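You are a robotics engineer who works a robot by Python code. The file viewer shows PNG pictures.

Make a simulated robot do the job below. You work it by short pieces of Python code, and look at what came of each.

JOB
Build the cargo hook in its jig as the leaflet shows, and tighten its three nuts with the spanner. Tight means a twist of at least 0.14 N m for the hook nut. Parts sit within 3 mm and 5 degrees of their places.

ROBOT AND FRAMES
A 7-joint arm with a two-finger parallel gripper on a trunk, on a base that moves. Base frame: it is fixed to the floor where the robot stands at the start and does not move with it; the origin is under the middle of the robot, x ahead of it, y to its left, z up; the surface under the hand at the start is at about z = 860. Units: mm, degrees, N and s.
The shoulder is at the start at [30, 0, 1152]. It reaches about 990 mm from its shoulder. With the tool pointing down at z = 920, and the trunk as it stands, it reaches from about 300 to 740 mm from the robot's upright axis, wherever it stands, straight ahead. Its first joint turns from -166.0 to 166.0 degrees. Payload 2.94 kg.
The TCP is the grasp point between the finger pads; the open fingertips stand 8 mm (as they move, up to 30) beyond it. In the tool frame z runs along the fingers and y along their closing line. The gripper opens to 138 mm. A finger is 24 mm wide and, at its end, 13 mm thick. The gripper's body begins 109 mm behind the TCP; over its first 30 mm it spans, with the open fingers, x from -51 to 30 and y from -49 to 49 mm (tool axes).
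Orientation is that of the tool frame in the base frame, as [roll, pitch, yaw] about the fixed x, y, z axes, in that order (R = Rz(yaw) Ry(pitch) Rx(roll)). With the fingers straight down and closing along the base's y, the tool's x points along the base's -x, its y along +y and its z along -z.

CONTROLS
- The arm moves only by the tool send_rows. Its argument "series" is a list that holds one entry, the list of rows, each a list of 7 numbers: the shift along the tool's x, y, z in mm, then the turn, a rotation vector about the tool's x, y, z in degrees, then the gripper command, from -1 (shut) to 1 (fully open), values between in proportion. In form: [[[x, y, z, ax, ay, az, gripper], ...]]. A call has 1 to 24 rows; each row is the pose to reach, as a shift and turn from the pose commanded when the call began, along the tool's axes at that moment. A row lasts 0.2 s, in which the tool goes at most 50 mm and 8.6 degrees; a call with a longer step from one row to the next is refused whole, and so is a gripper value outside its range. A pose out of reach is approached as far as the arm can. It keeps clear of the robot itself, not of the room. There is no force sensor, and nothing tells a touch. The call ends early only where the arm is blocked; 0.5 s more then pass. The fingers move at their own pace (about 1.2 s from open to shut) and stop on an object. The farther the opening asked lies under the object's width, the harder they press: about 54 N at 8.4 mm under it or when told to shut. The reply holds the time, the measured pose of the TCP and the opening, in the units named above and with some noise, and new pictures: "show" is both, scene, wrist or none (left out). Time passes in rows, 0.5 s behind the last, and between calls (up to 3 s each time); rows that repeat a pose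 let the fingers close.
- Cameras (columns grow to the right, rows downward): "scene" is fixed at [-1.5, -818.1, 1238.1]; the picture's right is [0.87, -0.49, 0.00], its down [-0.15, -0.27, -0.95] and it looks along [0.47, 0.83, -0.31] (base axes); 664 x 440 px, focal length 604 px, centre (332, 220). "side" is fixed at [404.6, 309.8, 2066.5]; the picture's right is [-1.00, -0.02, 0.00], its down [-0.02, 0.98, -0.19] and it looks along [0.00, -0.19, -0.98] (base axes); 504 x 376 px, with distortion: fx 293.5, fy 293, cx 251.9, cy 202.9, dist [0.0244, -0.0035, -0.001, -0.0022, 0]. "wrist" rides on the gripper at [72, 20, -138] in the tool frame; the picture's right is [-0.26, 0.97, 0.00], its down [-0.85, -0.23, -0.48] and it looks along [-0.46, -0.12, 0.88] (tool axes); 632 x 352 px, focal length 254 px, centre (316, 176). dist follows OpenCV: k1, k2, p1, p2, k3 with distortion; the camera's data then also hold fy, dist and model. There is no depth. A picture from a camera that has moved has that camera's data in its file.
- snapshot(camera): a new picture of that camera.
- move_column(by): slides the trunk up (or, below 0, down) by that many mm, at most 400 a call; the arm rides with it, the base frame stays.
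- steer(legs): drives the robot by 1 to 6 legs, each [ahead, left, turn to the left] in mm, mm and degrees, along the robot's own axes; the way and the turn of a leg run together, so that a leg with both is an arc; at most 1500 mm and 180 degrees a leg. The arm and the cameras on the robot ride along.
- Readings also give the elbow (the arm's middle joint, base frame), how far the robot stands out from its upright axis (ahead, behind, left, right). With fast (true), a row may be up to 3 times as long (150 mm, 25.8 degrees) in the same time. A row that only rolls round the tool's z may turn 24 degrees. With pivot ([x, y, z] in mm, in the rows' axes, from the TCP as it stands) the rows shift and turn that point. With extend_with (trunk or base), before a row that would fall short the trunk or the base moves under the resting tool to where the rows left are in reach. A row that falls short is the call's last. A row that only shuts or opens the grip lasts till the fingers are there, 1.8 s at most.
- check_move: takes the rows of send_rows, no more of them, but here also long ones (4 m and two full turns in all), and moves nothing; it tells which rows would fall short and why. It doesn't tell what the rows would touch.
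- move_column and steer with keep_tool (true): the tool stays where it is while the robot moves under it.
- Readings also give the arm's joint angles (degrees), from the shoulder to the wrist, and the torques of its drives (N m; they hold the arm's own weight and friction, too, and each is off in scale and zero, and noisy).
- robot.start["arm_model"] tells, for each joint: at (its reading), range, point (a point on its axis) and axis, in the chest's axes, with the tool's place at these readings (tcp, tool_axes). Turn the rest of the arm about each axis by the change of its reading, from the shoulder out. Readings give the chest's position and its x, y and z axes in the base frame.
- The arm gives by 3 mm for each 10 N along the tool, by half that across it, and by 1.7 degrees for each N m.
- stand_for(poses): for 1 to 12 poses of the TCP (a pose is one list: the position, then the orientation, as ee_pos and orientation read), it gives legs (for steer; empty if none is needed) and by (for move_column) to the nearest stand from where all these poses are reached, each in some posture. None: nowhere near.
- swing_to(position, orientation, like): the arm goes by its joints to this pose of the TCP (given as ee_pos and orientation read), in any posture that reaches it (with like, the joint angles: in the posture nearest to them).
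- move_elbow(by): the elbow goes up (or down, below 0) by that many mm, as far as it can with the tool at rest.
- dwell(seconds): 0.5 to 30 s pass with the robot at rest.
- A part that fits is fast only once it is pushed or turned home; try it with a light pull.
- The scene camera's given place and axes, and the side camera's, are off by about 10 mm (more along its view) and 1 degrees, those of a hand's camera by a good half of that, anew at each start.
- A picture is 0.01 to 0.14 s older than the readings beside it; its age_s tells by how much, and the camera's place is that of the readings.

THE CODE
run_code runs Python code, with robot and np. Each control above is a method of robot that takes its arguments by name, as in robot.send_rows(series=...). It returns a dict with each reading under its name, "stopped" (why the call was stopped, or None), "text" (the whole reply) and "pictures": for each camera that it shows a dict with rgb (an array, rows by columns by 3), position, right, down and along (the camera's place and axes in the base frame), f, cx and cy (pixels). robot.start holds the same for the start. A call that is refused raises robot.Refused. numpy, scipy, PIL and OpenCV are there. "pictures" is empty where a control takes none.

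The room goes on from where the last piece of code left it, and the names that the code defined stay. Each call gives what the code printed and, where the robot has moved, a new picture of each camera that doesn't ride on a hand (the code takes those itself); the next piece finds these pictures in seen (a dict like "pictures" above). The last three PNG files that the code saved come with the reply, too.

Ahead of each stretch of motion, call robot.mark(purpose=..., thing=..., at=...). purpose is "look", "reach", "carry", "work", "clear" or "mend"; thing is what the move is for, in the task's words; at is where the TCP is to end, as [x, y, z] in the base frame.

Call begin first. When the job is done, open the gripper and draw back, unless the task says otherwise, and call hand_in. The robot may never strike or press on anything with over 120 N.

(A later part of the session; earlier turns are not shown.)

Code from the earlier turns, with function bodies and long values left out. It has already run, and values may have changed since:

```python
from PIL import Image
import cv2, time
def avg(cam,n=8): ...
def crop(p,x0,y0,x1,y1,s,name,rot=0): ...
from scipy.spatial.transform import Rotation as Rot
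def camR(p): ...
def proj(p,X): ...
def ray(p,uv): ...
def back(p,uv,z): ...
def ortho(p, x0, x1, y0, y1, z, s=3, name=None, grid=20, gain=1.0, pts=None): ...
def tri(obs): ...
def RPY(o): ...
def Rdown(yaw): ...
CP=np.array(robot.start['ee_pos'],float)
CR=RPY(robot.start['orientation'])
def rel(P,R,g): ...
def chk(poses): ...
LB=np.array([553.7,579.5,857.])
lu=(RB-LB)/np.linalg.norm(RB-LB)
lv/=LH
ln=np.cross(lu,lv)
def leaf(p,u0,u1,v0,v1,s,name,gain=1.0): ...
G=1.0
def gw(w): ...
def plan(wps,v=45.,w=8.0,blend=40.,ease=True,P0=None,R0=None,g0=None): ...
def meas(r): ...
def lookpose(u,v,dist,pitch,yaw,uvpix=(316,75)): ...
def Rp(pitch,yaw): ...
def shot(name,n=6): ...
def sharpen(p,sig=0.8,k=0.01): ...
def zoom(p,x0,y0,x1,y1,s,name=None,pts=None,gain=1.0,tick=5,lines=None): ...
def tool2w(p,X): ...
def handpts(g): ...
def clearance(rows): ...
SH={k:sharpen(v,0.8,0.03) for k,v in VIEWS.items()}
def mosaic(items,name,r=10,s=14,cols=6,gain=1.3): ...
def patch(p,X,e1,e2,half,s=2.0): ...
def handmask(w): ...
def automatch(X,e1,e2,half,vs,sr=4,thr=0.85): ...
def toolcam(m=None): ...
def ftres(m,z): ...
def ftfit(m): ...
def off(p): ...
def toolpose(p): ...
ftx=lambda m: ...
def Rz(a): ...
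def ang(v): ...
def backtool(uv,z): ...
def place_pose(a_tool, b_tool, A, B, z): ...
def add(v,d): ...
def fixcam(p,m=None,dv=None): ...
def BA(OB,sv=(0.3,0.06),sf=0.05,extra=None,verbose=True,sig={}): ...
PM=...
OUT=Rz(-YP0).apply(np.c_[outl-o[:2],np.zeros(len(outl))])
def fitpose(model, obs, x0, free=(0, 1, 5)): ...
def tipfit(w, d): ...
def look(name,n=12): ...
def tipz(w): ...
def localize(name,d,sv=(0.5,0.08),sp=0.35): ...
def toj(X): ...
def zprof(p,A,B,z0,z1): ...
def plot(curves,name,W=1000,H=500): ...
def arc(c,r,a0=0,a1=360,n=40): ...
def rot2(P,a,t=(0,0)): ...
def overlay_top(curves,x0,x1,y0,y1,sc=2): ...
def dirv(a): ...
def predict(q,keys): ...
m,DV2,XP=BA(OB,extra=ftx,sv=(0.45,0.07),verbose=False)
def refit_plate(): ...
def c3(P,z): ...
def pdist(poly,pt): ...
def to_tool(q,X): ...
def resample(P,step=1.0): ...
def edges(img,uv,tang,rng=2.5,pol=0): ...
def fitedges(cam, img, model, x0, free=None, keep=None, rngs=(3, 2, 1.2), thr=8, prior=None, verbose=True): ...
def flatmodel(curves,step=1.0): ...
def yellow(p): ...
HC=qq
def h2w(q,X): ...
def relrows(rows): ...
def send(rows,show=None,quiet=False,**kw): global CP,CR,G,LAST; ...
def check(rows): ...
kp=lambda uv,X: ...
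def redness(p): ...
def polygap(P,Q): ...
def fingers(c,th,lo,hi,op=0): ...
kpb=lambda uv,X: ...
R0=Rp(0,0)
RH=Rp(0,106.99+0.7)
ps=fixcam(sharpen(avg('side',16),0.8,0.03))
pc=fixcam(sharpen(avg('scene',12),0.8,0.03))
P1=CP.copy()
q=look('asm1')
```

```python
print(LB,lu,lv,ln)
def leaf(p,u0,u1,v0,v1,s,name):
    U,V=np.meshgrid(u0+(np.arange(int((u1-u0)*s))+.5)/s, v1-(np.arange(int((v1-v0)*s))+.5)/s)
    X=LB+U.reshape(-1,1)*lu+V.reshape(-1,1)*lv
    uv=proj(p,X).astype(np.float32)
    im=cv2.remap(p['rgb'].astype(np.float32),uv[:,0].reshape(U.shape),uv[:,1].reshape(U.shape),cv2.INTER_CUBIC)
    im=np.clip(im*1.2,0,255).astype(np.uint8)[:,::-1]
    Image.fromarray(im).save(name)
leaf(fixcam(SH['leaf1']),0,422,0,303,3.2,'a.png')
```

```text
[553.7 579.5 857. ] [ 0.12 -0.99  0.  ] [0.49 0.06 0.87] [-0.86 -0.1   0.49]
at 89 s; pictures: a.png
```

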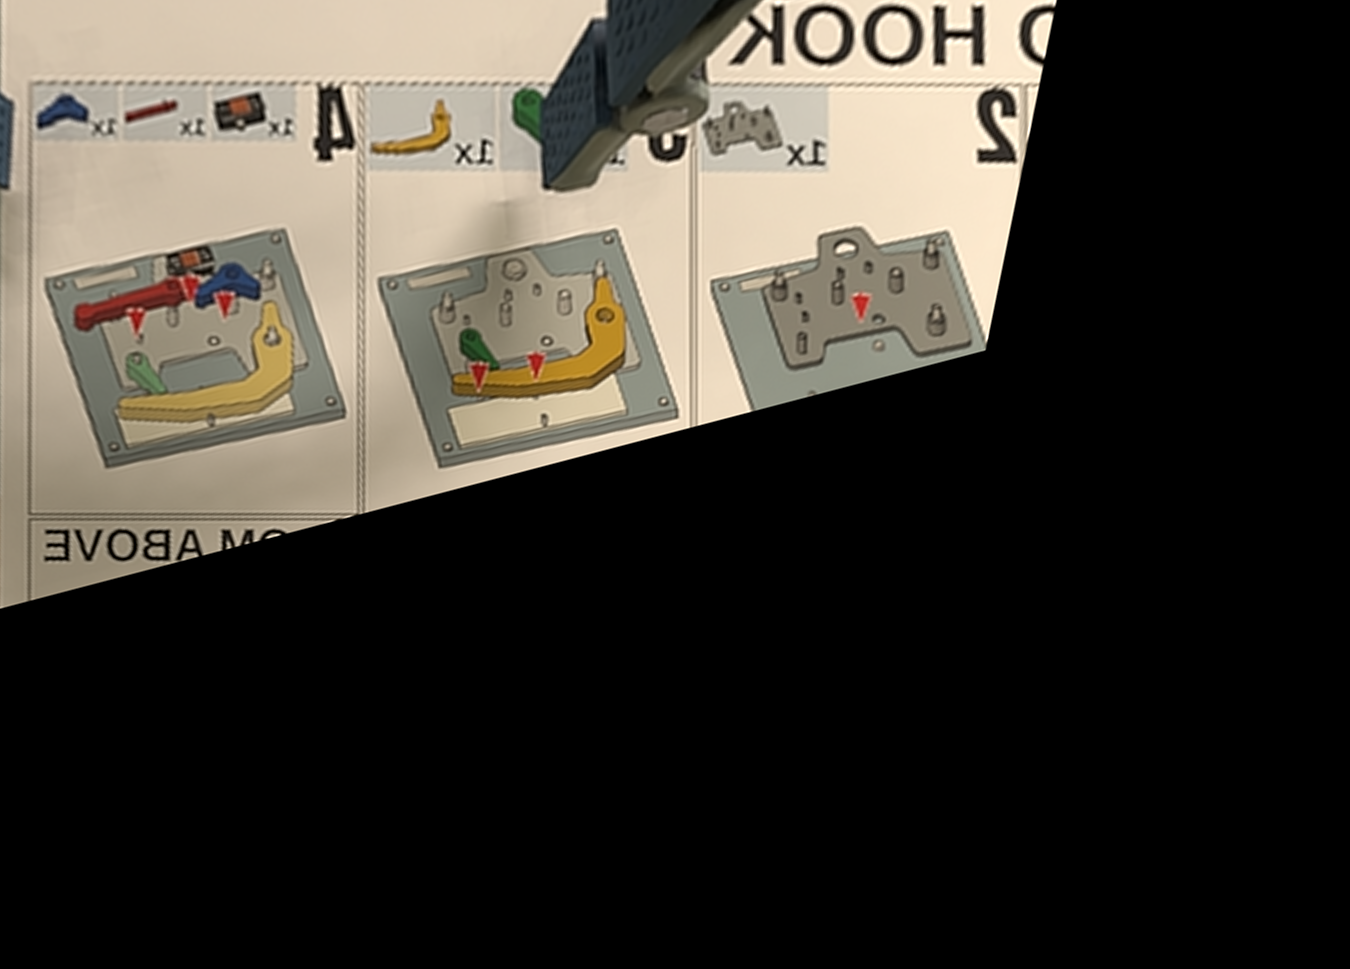

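```python
RH=Rp(0,9.7)
P1=np.array([439,467.5,950.])
rows=plan([([385,260,968],Rp(0,75),gw(45)),([432,440,966],Rp(0,16),gw(56)),(P1,RH,gw(56))],v=45,w=8)
print(len(rows),clearance(rows),check(rows))
robot.mark(purpose='reach',thing='cover plate',at=[439,467.5,910])
send(rows)
q=look('cov1'); zoom(q,0,0,632,352,2,'a.png',tick=0)
def leaf(p,u0,u1,v0,v1,s,name):
    U,V=np.meshgrid(u0+(np.arange(int((u1-u0)*s))+.5)/s, v1-(np.arange(int((v1-v0)*s))+.5)/s)
    X=LB+U.reshape(-1,1)*lu+V.reshape(-1,1)*lv
    uv=proj(p,X).astype(np.float32)
    im=cv2.remap(p['rgb'].astype(np.float32),uv[:,0].reshape(U.shape),uv[:,1].reshape(U.shape),cv2.INTER_CUBIC)
    im=np.clip(im*1.2,0,255).astype(np.uint8)
    Image.fromarray(im).save(name)
leaf(q,0,422,0,160,3.5,'b.png')
```

```text
14 leaflet 129 wall 305 every row is in reach
t 92.7 cmd [439.  467.5 950. ] err [-1.2 -0.8 -0.1] rot err [ 0.2   0.03 -0.1 ] w 55.4 
  q [-37.3, 51.0, 20.7, 69.2, -17.8, 62.7, 49.3] tq [0.05, -22.64, 2.06, -6.88, 0.02, -0.06, -0.01] chest [0.2, 0.6, 1151.5]
at 93 s; pictures: scene, side, a.png, b.png
```

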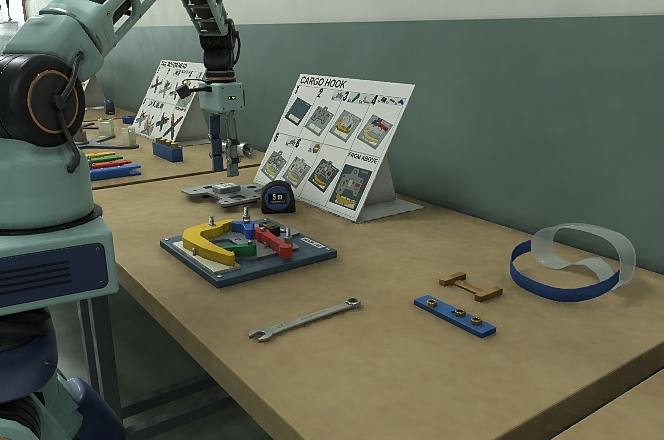

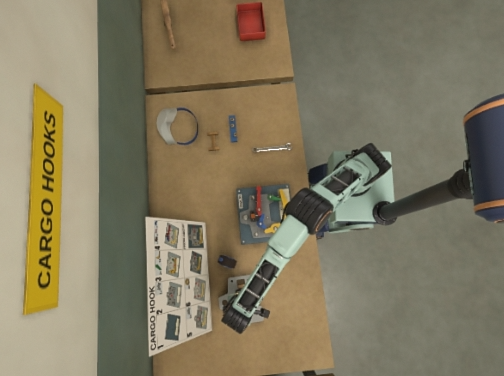

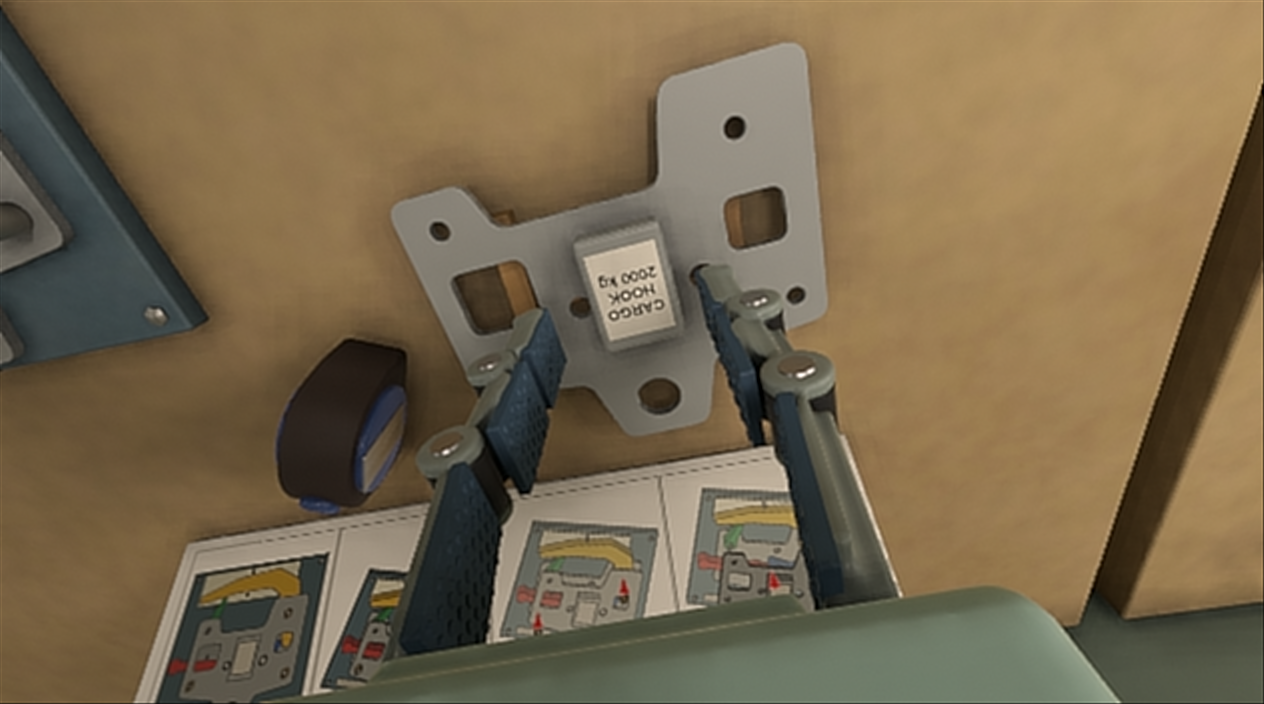

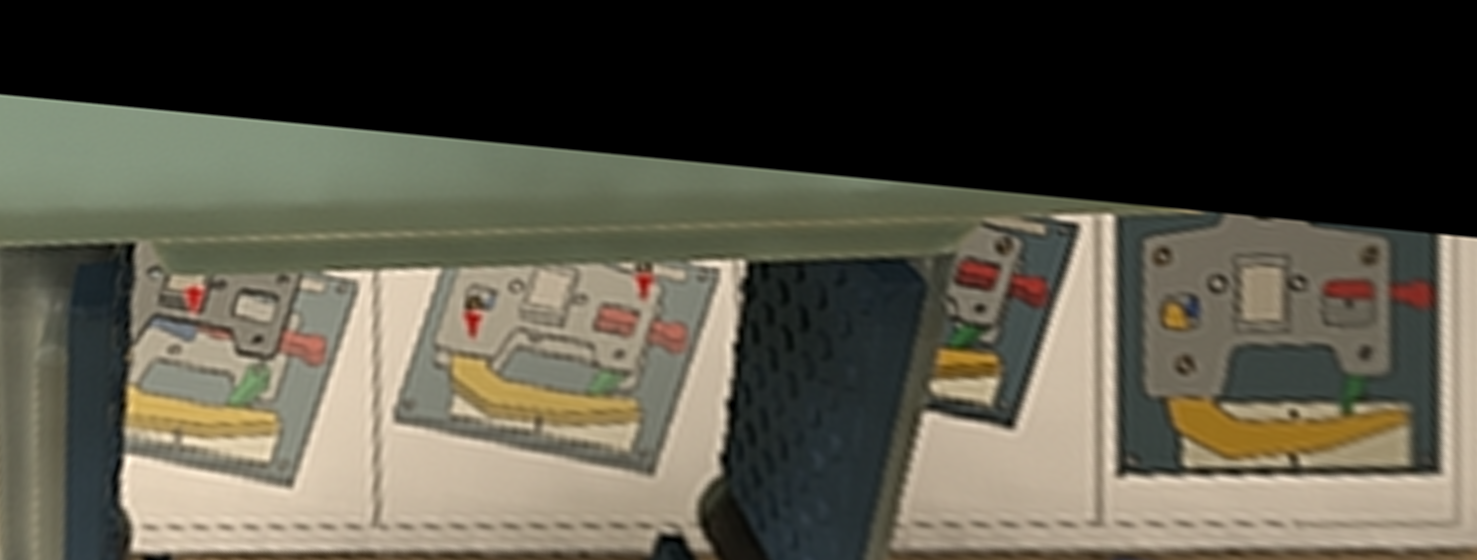

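```python
zoom(q,185,10,425,230,5.5,'a.png',tick=10)
print(PM); print(np.array(OUT).round(1).tolist() if np.array(OUT).size<120 else np.array(OUT).shape)
```

```text
{'bighole': array([ 0.  ,  0.  , -0.01]), 'smallhole': array([-89.58,   7.64,  -0.01]), 'bluepost': array([-57.2 ,  33.9 ,  23.83]), 'redpost': array([-57.07, -24.33,  23.28]), 'greenpost': array([-107.46,  -72.34,   23.32]), 'hookstud': array([-115.68,   57.51,   34.36]), 'studL': array([-36.82,  72.41,  34.31]), 'studR': array([-36.49, -75.51,  34.35]), 'g1': array([-48.98, -60.08,  10.63]), 'g2': array([-72.21, -60.3 ,  10.42]), 'sol1': array([-30.32, -13.85,  10.13]), 'sol2': array([-30.36,  14.15,  10.78])}
[[-122.5, -90.0, 0.0], [-123.3, -56.1, 0.0], [-101.6, -47.7, 0.0], [-101.4, 21.8, 0.0], [-139.9, 31.7, 0.0], [-139.5, 87.1, 0.0], [-21.5, 87.3, 0.0], [-15.4, 32.1, 0.0], [22.2, 22.3, 0.0], [22.1, -22.0, 0.0], [-15.5, -32.4, 0.0], [-22.7, -90.0, 0.0]]
at 93 s; pictures: a.png
```

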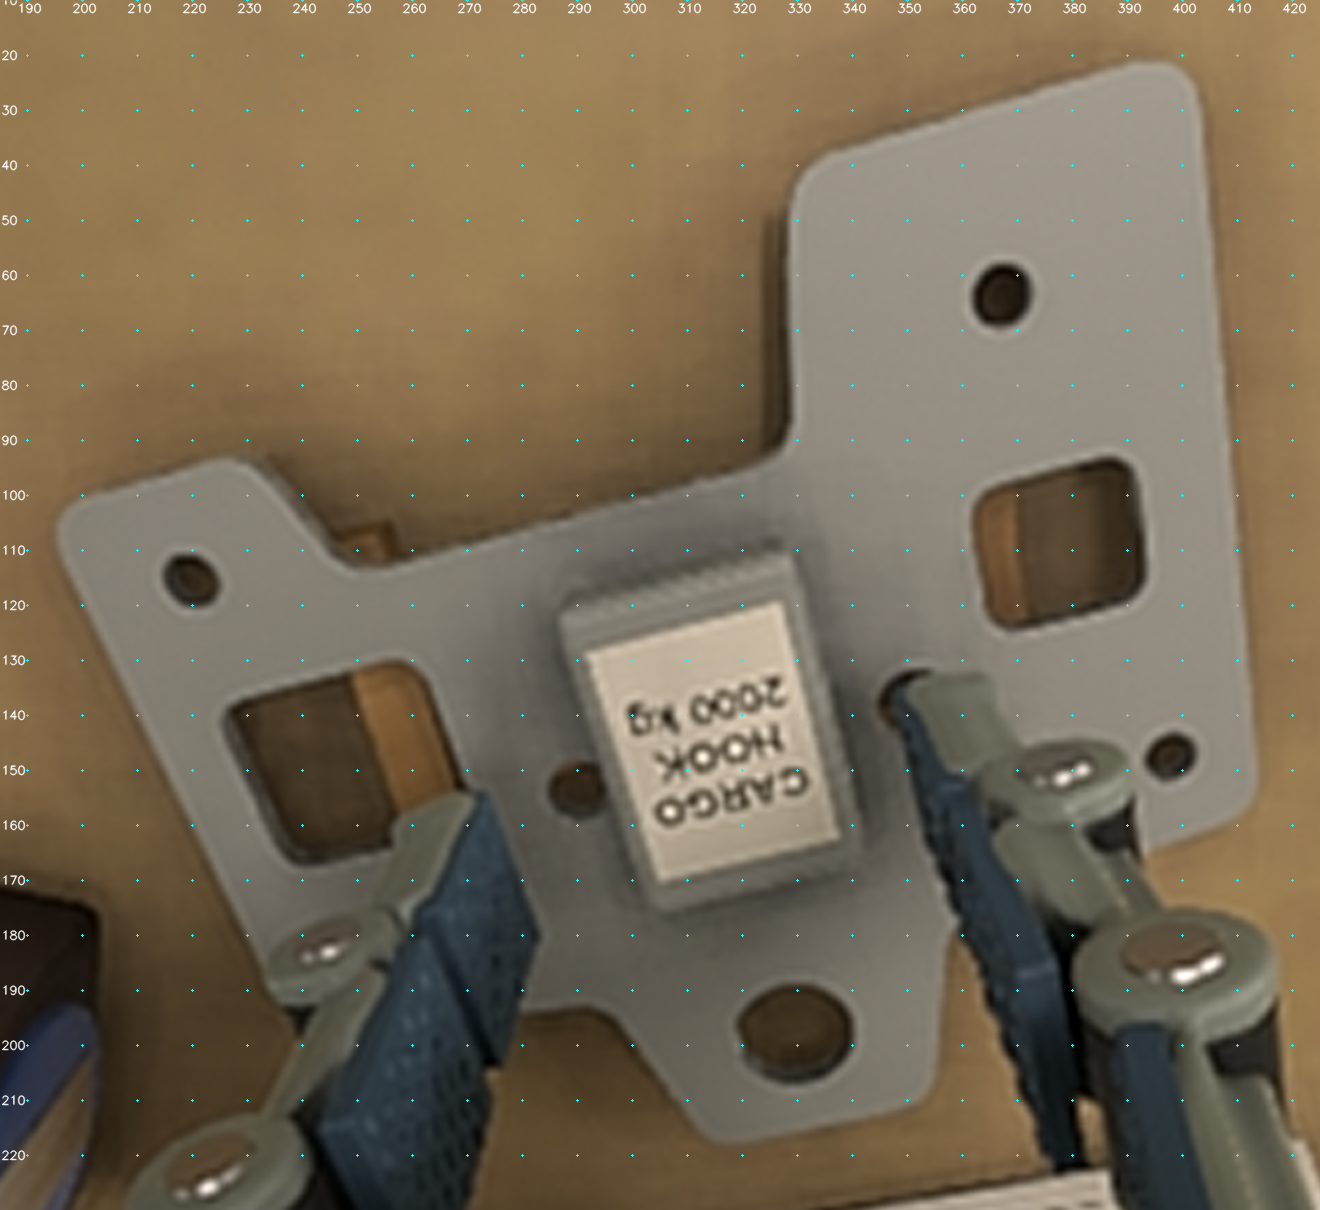

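```python
for k in ['P_hookstud','P_studL','P_studR','P_greenpost','P_redpost','P_bluepost','bigpin']: print(k,XP[k])
def fitcirc(cam,uv,z,r0,keep=None,img=None):
    c=back(cam,uv,z); c=np.array(c).ravel()
    def model(x):
        t=np.radians(np.arange(0,360,10.)); return np.c_[x[0]+x[2]*np.cos(t),x[1]+x[2]*np.sin(t),np.full(len(t),z)],np.c_[-np.sin(t),np.cos(t),0*t]
    x,e=fitedges(cam,cam['rgb'] if img is None else img,model,[c[0],c[1],r0],keep=keep,rngs=(2,1.2),verbose=False)
    return x,proj(cam,[x[0],x[1],z])[0]
cu={'P_hookstud':((367.2,63.5),4.7),'P_greenpost':((219.8,115.5),4.7),'P_studL':((397.7,147.3),4.7),'bigpin':((329.5,198),11)}
d={}
for k,(uv,r0) in cu.items():
    x,u=fitcirc(q,uv,877,r0); print(k,x,u); d[k]=u
x,u=fitcirc(q,(290.3,153.5),877,5.5,keep=lambda uv,X: uv[:,0]<292.5); print('red',x,u); d['P_redpost']=u
C0=np.r_[XP['bigpin'][:2],0]
CM={k:np.r_[XP[k][:2],0]-C0 for k in ['P_hookstud','P_studL','P_studR','P_greenpost','P_redpost','P_bluepost','bigpin']}
xc,(Rc,tc)=fitpose(CM,[(q,d)],[503,475,877,0,0,3],free=(0,1,2,5))
for k in d: print(k,proj(q,Rc.apply(CM[k])+tc)[0]-d[k])
```

```text
P_hookstud [311.07 186.18 914.3 ]
P_studL [386.23 210.34 915.02]
P_studR [402.89  61.28 913.35]
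P_greenpost [333.05  57.93 903.07]
P_redpost [377.46 110.89 903.83]
P_bluepost [371.82 168.42 904.09]
bigpin [432.46 141.36 885.38]
P_hookstud [380.33 514.73   4.24] [367.13  63.76]
P_greenpost [410.59 386.77   4.3 ] [219.72 115.61]
P_studL [455.17 543.92   4.22] [397.81 147.59]
bigpin [505.73 476.77  11.26] [329.44 198.13]
red [452.31 443.17   5.39] [290.35 153.87]
pose [504.15 477.01 879.49   0.     0.     3.48] rms 0.18
P_hookstud [0.15 0.25]
P_greenpost [-0.06 -0.  ]
P_studL [-0.06 -0.24]
bigpin [0.27 0.07]
P_redpost [-0.3  -0.11]
at 93 s; pictures: none, as the robot has not moved
```

```python
pc=fixcam(sharpen(avg('scene',16),0.8,0.03)); ps=fixcam(sharpen(avg('side',8),0.8,0.03))
lab=[(291.7,128.5),(327,118.8),(338,162),(304.7,170.7)]
blk=[(286.5,121.5),(329.5,110.8),(342,165.5),(303.5,177)]
L=[]
for z,col in ((888,(255,0,0)),(892,(0,255,0)),(896,(0,0,255))):
    X=np.array([np.ravel(back(q,u,z)) for u in lab]); print(z,X.mean(0),np.linalg.norm(X-np.roll(X,1,0),axis=1))
    L.append((proj(pc,np.vstack([X,X[:1]])),col))
pts=[proj(pc,Rc.apply(CM[k])+tc)[0] for k in CM]
a=zoom(pc,178,170,268,215,14,None,pts=pts,tick=0,lines=L); b=zoom(pc,178,170,268,215,14,None,tick=0)
Image.fromarray(np.vstack([a,b])).save('a.png')
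zoom(q,275,100,355,185,14,'b.png',tick=5,gain=1.4)
```

```text
888 [442.07 467.8  888.  ] [41.87 31.03 41.53 31.83]
892 [440.45 467.92 892.  ] [41.07 30.44 40.74 31.22]
896 [438.83 468.04 896.  ] [40.26 29.84 39.94 30.61]
at 93 s; pictures: a.png, b.png
```

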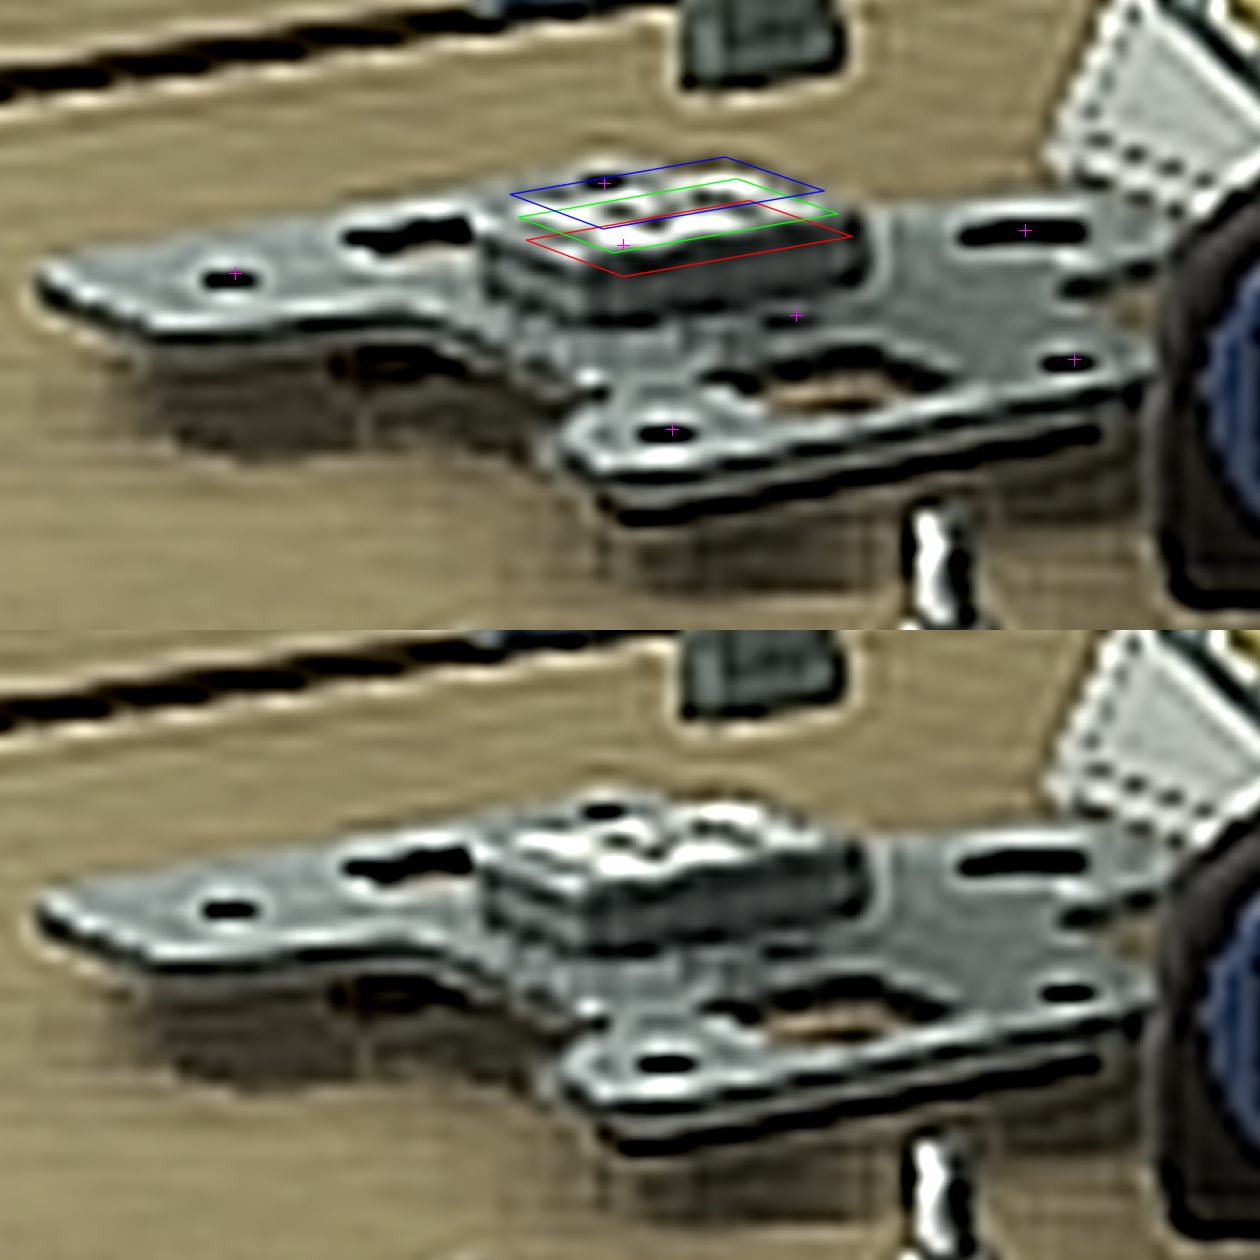

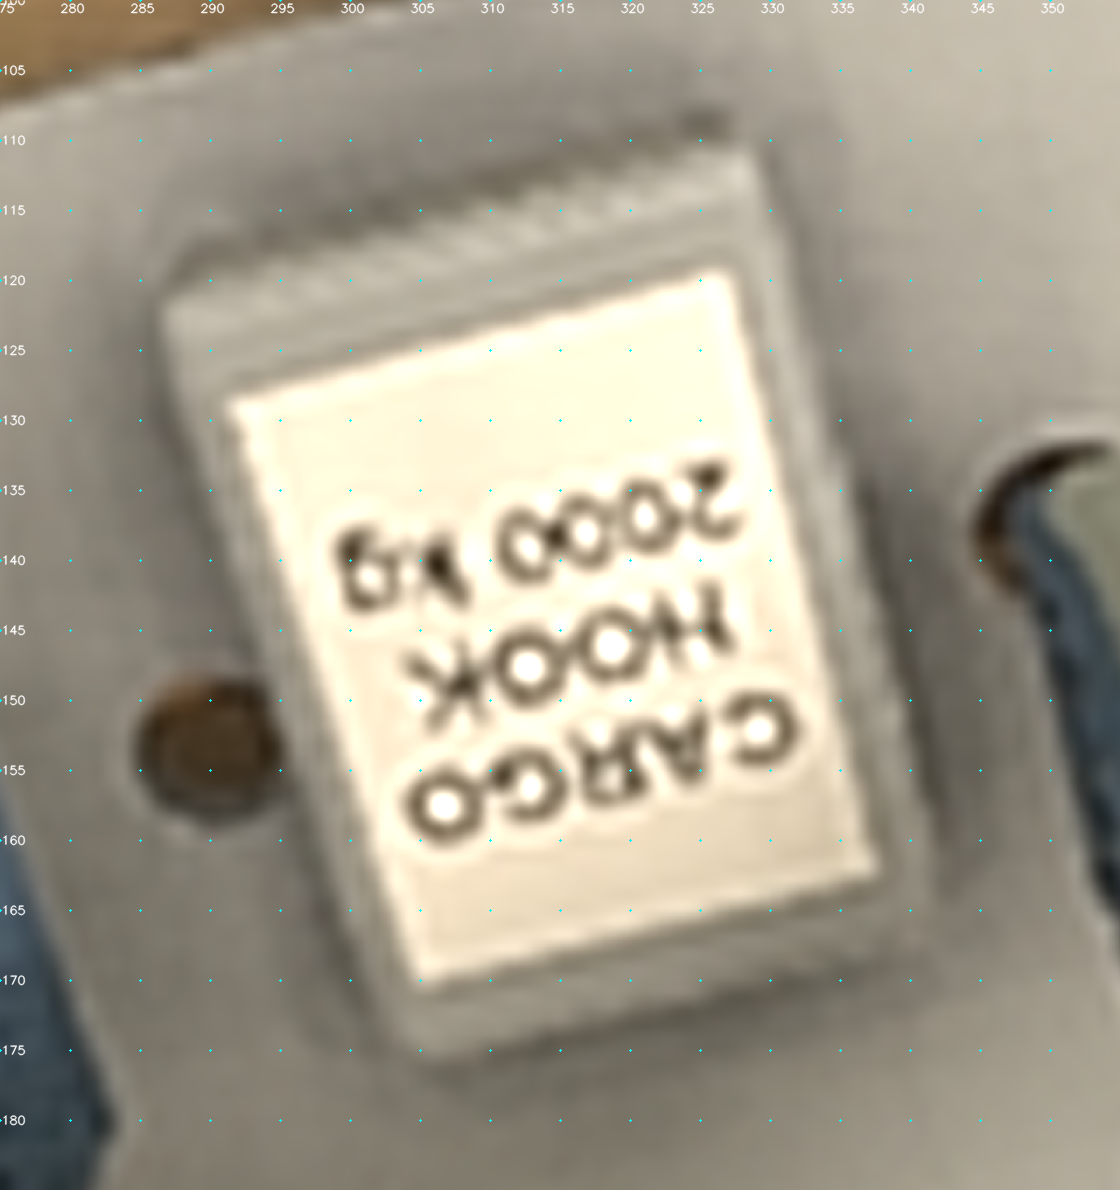

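```python
off=q['tP']-CP; print(off, ang(Rot.from_matrix(q['tR']).apply([-1,0,0])))
RH=Rp(0,9.65)
P1=np.array([440.4-off[0]*0.7,467.9-off[1]*0.7,909.5])
send(plan([(P1,RH,gw(52))],v=16))
send([(P1,RH,gw(26))])
q=look('cov2'); zoom(q,0,0,632,352,2,'a.png',tick=0)
```

```text
[-0.39 -0.84 -0.14] 9.636940406805863
t 94.0 cmd [440.67 468.48 909.5 ] err [-1.17 -1.08  1.4 ] rot err [0.2  0.03 0.05] w 52.6 
  q [-37.7, 54.4, 19.7, 69.5, -18.5, 59.0, 49.6] tq [-0.51, -22.39, 1.75, -6.59, 0.05, -0.08, 0.08] chest [0.2, 0.5, 1151.5]
t 94.7 cmd [440.67 468.48 909.5 ] err [-1.17 -0.98  1.2 ] rot err [0.2  0.03 0.05] w 37.8 
  q [-37.7, 54.4, 19.7, 69.5, -18.5, 58.9, 49.6] tq [-0.33, -22.55, 1.77, -6.95, 0.07, 0.08, 0.01] chest [0.2, 0.6, 1151.5]
at 95 s; pictures: scene, side, a.png
```

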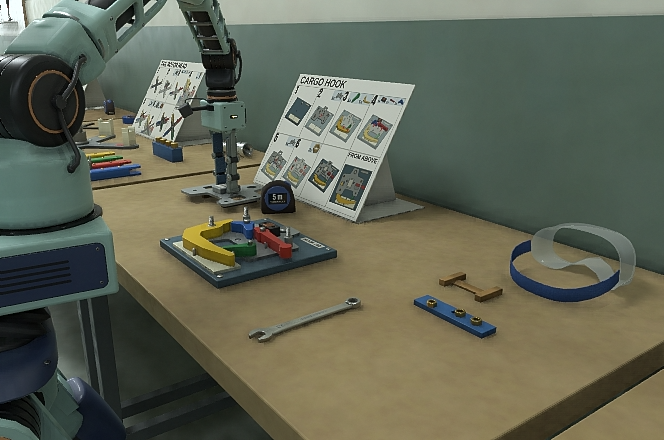

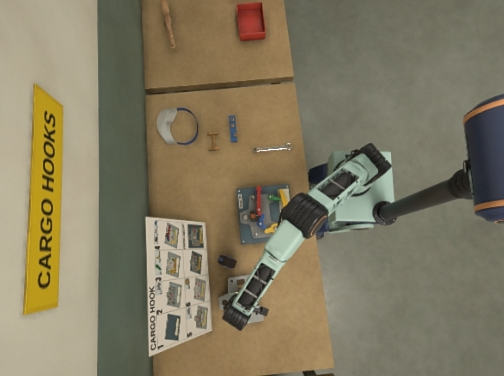

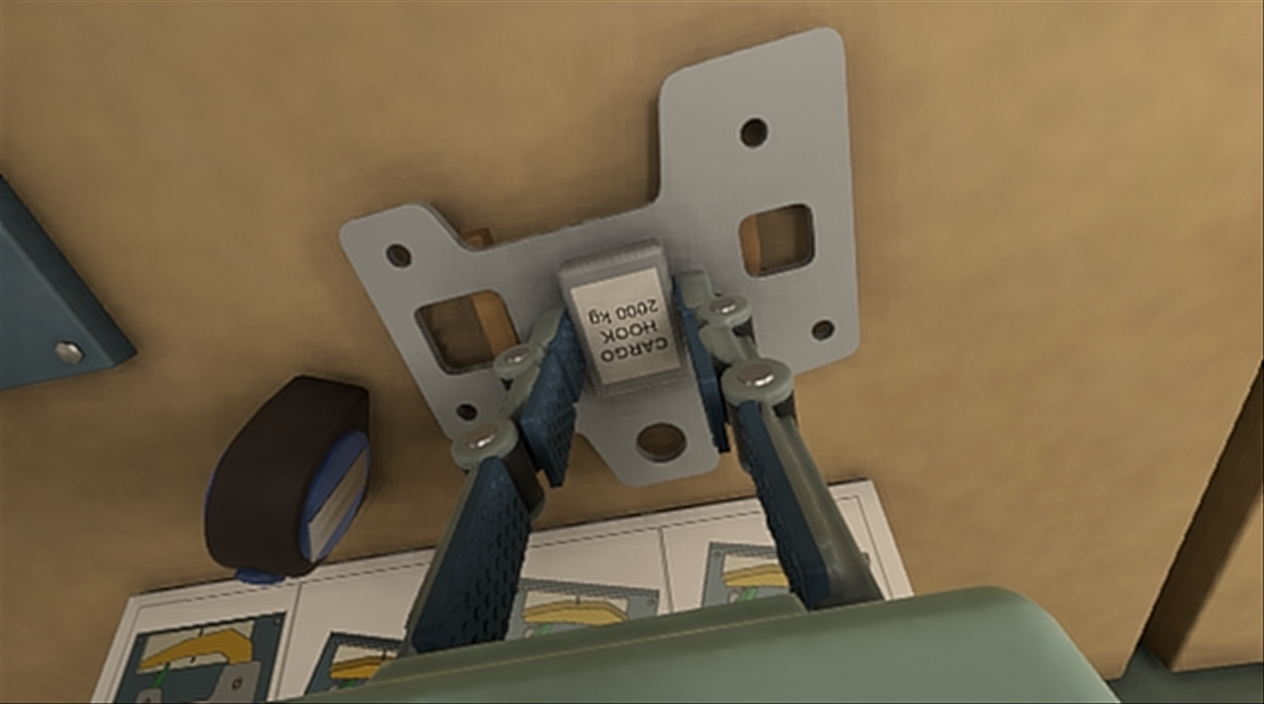

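```python
def coverfit(cam,cu,x0,free=(0,1,2,5)):
    d={}
    for k,(uv,r0) in cu.items():
        x,u=fitcirc(cam,uv,x0[2],r0); d[k]=u; print(k,x[2].round(2),u.round(2),end='; ')
    print()
    xc,(Rc,tc)=fitpose(CM,[(cam,d)],x0,free=free)
    print({k:(proj(cam,Rc.apply(CM[k])+tc)[0]-d[k]).round(2).tolist() for k in d})
    return xc,Rc,tc,d
cu={'P_hookstud':((377,66.3),4.3),'P_greenpost':((199.3,127.8),4.3),'P_studL':((411.3,164.7),4.3),'P_studR':((233.3,205.8),4.3),'bigpin':((330.7,221),11)}
xc2,Rc,tc,dc2=coverfit(q,cu,[504,477,879,0,0,3.5])
hc=dict(HC); hc['rgb']=q['rgb']
xh2,Rh,th,_=coverfit(hc,cu,[64,0,-31,0,0,-6])
xh2b,Rh,th,_=coverfit(hc,cu,xh2,free=(0,1,2,3,4,5))
q1=fixcam(SH['cov1'])
for z in (861,900,930): print(z,[np.ravel(back(q,u,z)).round(0).tolist() for u in [(152,188),(184,195),(184,235),(150,287),(108,280),(103,250)]])
ortho(ps,420,580,260,380,900,6,'a.png',grid=20)
```

```text
P_hookstud 4.34 [376.81  66.39]; P_greenpost 4.39 [199.23 127.82]; P_studL 4.29 [411.27 164.91]; P_studR 4.27 [233.24 205.95]; bigpin 11.19 [330.36 221.47]; 
pose [503.5  477.11 879.75   0.     0.     3.45] rms 0.17
{'P_hookstud': [0.14, 0.19], 'P_greenpost': [-0.06, 0.09], 'P_studL': [-0.11, -0.3], 'P_studR': [-0.23, -0.12], 'bigpin': [0.25, 0.06]}
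P_hookstud 4.33 [376.82  66.39]; P_greenpost 4.39 [199.23 127.82]; P_studL 4.28 [411.25 164.92]; P_studR 4.27 [233.24 205.94]; bigpin 11.17 [330.36 221.46]; 
pose [ 64.02  -1.74 -30.39   0.     0.    -6.19] rms 0.15
{'P_hookstud': [0.05, 0.16], 'P_greenpost': [-0.04, 0.07], 'P_studL': [-0.03, -0.22], 'P_studR': [-0.2, -0.18], 'bigpin': [0.23, 0.1]}
P_hookstud 4.32 [376.81  66.37]; P_greenpost 4.37 [199.24 127.83]; P_studL 4.26 [411.25 164.91]; P_studR 4.26 [233.24 205.96]; bigpin 11.14 [330.36 221.46]; 
pose [ 64.    -1.74 -30.31   0.14  -0.01  -6.15] rms 0.15
{'P_hookstud': [-0.02, 0.15], 'P_greenpost': [-0.03, 0.06], 'P_studL': [0.02, -0.15], 'P_studR': [-0.18, -0.25], 'bigpin': [0.24, 0.14]}
861 [[465.0, 319.0, 861.0], [475.0, 345.0, 861.0], [522.0, 329.0, 861.0], [595.0, 264.0, 861.0], [579.0, 222.0, 861.0], [534.0, 239.0, 861.0]]
900 [[444.0, 350.0, 900.0], [452.0, 371.0, 900.0], [490.0, 358.0, 900.0], [548.0, 306.0, 900.0], [535.0, 272.0, 900.0], [499.0, 286.0, 900.0]]
930 [[428.0, 374.0, 930.0], [434.0, 391.0, 930.0], [465.0, 381.0, 930.0], [512.0, 338.0, 930.0], [501.0, 311.0, 930.0], [472.0, 322.0, 930.0]]
at 95 s; pictures: a.png
```

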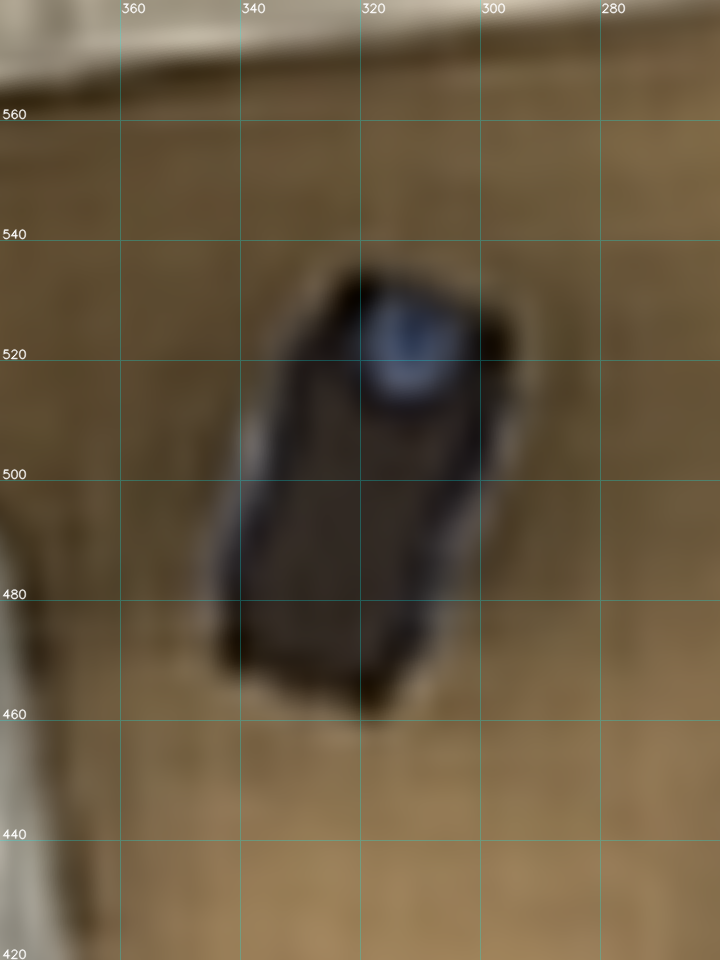

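```python
yawp=-xh2[5]; RH=Rp(0,yawp)
PT=C0-Rz(yawp).apply(np.r_[xh2[:2],0]); print(PT,yawp)
P1=np.r_[PT[:2]+[0.5,0.7],956.]
rows=plan([(np.r_[CP[:2],935],CR,G)],v=12)[:-1]
rows+=plan([([428,460,982],Rp(0,9),G),([388,330,988],Rp(0,7.5),G),(np.r_[P1[0],P1[1]+10,984],RH,G),(P1,RH,G)],v=32,blend=30,ease=False,P0=rows[-1][0])
# ease the end
a,b=rows[-2],rows[-1]; rows.insert(-1,(0.25*a[0]+0.75*b[0],RH,G))
for r_ in rows: print(r_[0].round(0),end=' ')
print(clearance(rows),check(rows))
robot.mark(purpose='carry',thing='cover plate',at=[round(PT[0]),round(PT[1]),933])
send(rows)
q=look('cov3'); zoom(q,0,0,632,352,2,'a.png',tick=0)
```

```text
[368.63 136.19   0.  ] 6.188292584862033
[441. 468. 914.] [441. 468. 922.] [441. 468. 931.] [433. 464. 960.] [425. 450. 980.] [416. 422. 984.] [407. 393. 985.] [398. 363. 986.] [390. 333. 987.] [385. 303. 987.] [382. 272. 987.] [379. 241. 986.] [376. 210. 985.] [372. 179. 985.] [370. 150. 982.] [369. 140. 962.] [369. 137. 956.] leaflet 110 wall 304 every row is in reach
t 98.6 cmd [369.13 136.89 956.  ] err [ 0.27 -1.39  0.4 ] rot err [-0.23  0.28  0.01] w 37.8 
  q [-4.5, 16.7, 19.3, 127.5, -9.0, 37.3, 24.2] tq [-0.46, -13.6, 0.18, -6.24, 0.06, 0.15, 0.01] chest [0.5, 0.8, 1151.9]
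at 99 s; pictures: scene, side, a.png
```

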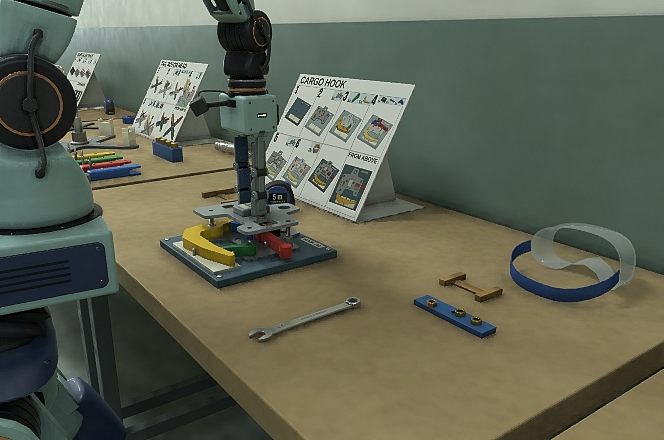

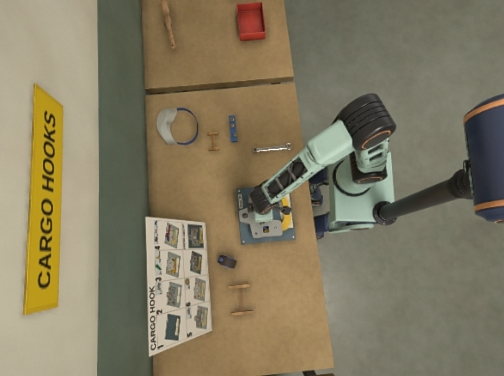

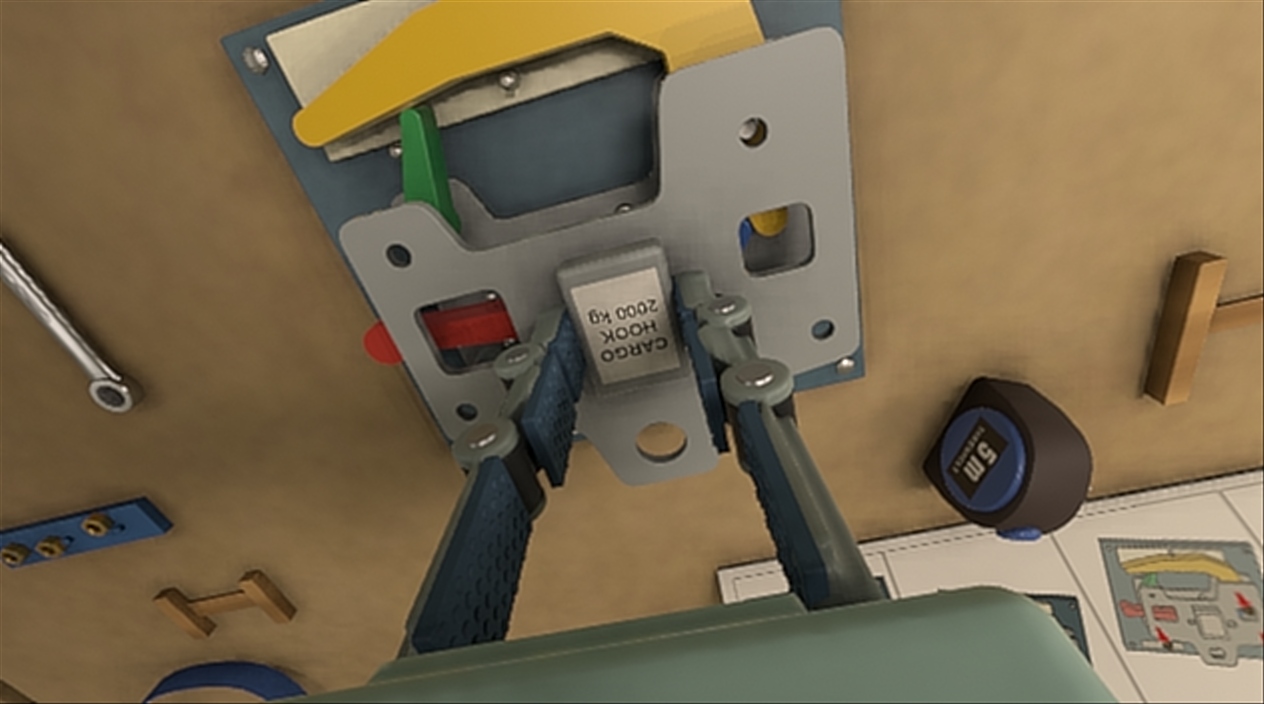

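```python
keys=['scNR','jcNR','padNR','padFR','keeppin','padpin1','scFL','jcFL','P_g2','smallpin','P_hookstud','ring','nut1','nut2','nut3']
pr=predict(q,keys)
mosaic([(q,v,k) for k,v in pr.items() if 3<v[0]<628 and 3<v[1]<345],'b.png',r=11,s=12,cols=5)
hc['rgb']=q['rgb']
def holeuv(cam,x):
    R=Rz(x[5])*Rot.from_rotvec(np.radians([x[3],x[4],0])); return {k:proj(cam,R.apply(CM[k])+x[:3])[0] for k in CM}
hu=holeuv(hc,xh2)
q2=fixcam(SH['cov2'])
mosaic([(c,hu[k],k) for c in (q2,q) for k in cu],'a.png',r=11,s=12,cols=5)
```

```text
at 99 s; pictures: b.png, a.png
```

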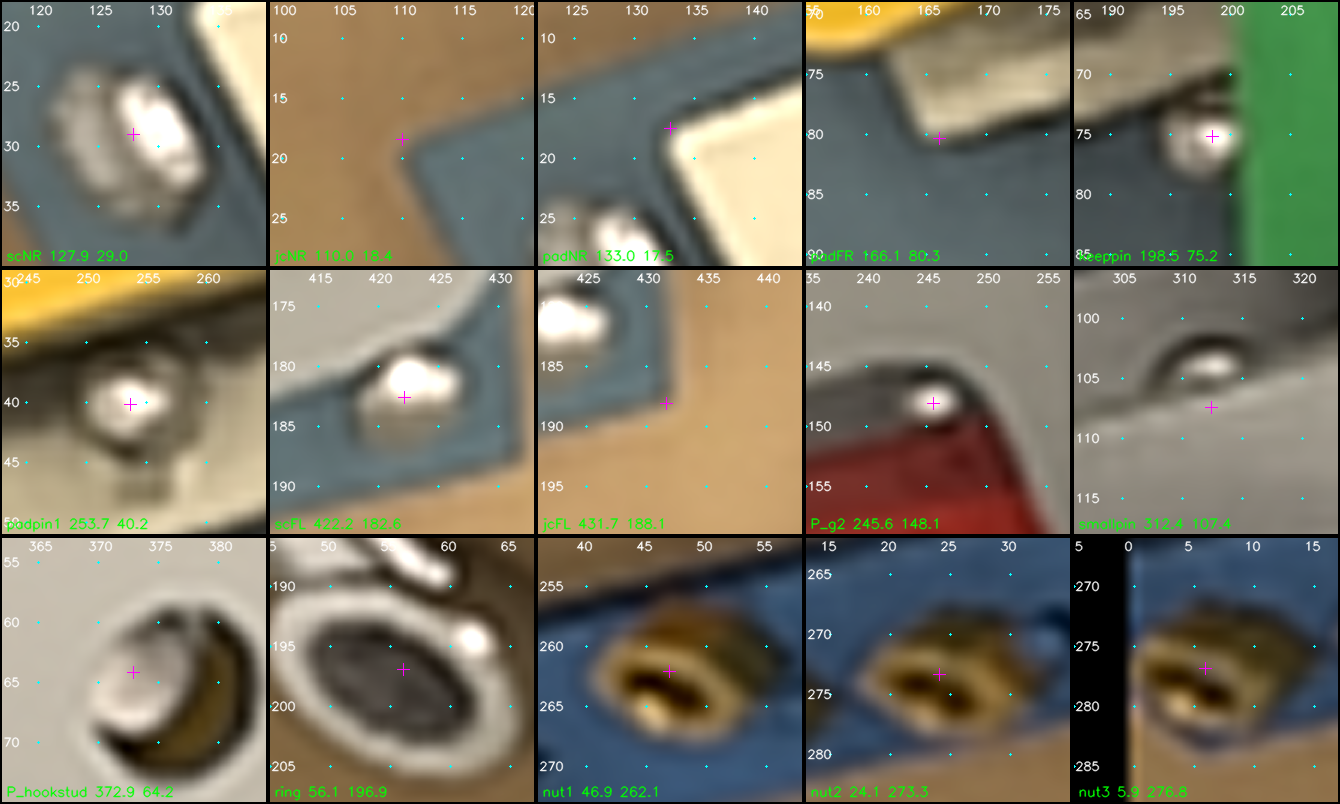

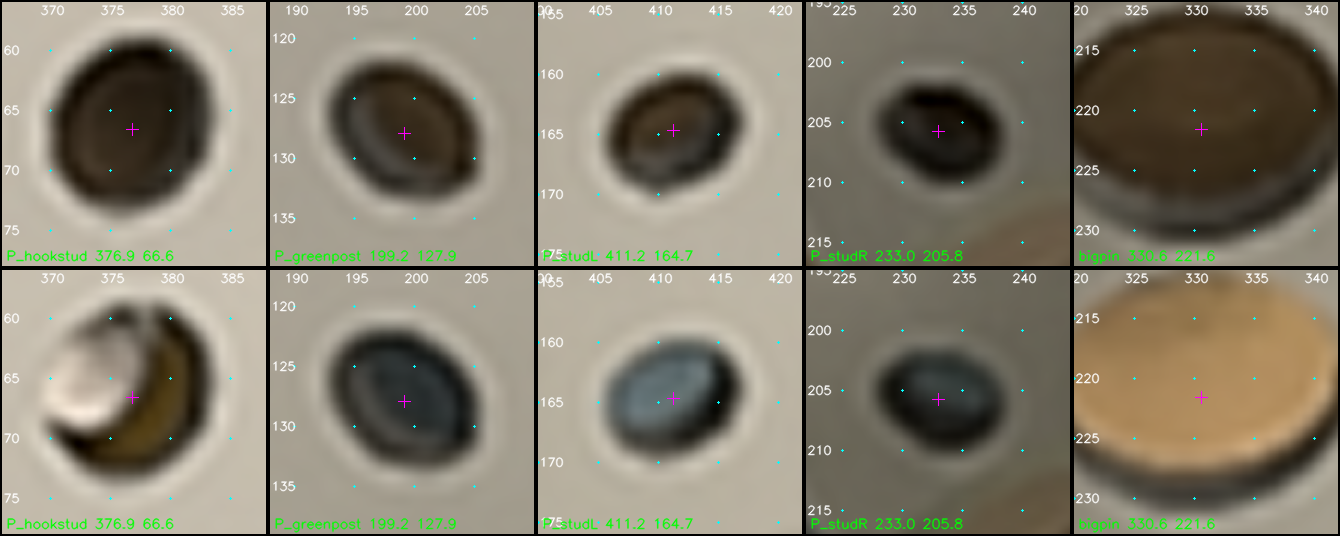

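```python
d={'scNR':(127.8,29.6),'jcNR':(109.8,18.7),'padNR':(132.6,17.8),'keeppin':(198.2,75.4),'padpin1':(253.6,40.2),'scFL':(422.3,182.6),'jcFL':(432.1,188.2),'P_g2':(245.6,148.0),'P_hookstud':(372.9,64.5)}
q=localize('cov3',d)
def coverpose(q,xh):
    Rhand=Rot.from_matrix(q['tR'])*R0.inv()
    R=Rhand*Rz(xh[5]); t=q['tP']+Rhand.apply(xh[:3])
    out={k:R.apply(CM[k]+[0,0,-6.5])+t-XP[k] for k in CM}
    for k in out: print(k,out[k].round(2))
    print('rot',R.as_rotvec(degrees=True)); return R,t,out
Rv,tv,out=coverpose(q,xh2)
```

```text
dv [-0.07  0.02 -0.23 -0.   -0.01 -0.05] res {'scNR': [-0.1, -0.3], 'jcNR': [0.0, 0.0], 'padNR': [0.2, -0.1], 'keeppin': [0.2, 0.1], 'padpin1': [-0.0, 0.2], 'scFL': [0.0, 0.1], 'jcFL': [-0.2, -0.0], 'P_g2': [-0.0, 0.3], 'P_hookstud': [-0.1, -0.2]} 
 tool-cmd [-0.05 -0.38 -0.09] [-0.12  0.16 -0.06]
P_hookstud [0.4  0.31 4.79]
P_studL [0.43 0.22 3.8 ]
P_studR [0.26 0.2  5.74]
P_greenpost [ 0.26  0.28 16.23]
P_redpost [ 0.32  0.23 15.23]
P_bluepost [ 0.38  0.24 14.86]
bigpin [ 0.35  0.17 33.45]
rot [-0.12  0.16 -0.06]
at 99 s; pictures: none, as the robot has not moved
```

```python
P1=CP.copy(); P1[:2]-=[0.36,0.24]
RH=Rp(0,yawp+0.05)
send([(np.r_[P1[:2],z],RH,G) for z in (954,952.3,951,949.8,948.5,947)])
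q=look('cov4'); hc['rgb']=q['rgb']
pr=predict(q,list(d))
mosaic([(q,hu[k],k) for k in cu]+[(q,v,k) for k,v in pr.items()],'a.png',r=11,s=12,cols=5)
```

```text
t 100.1 cmd [368.77 136.65 947.  ] err [ 0.43 -0.55  1.8 ] rot err [-0.23  0.28 -0.14] w 37.8 
  q [-4.8, 17.7, 18.9, 128.0, -9.6, 35.9, 24.7] tq [-0.54, -13.26, 0.29, -5.85, 0.05, 0.0, 0.05] chest [0.5, 0.7, 1151.9]
at 100 s; pictures: scene, side, a.png
```

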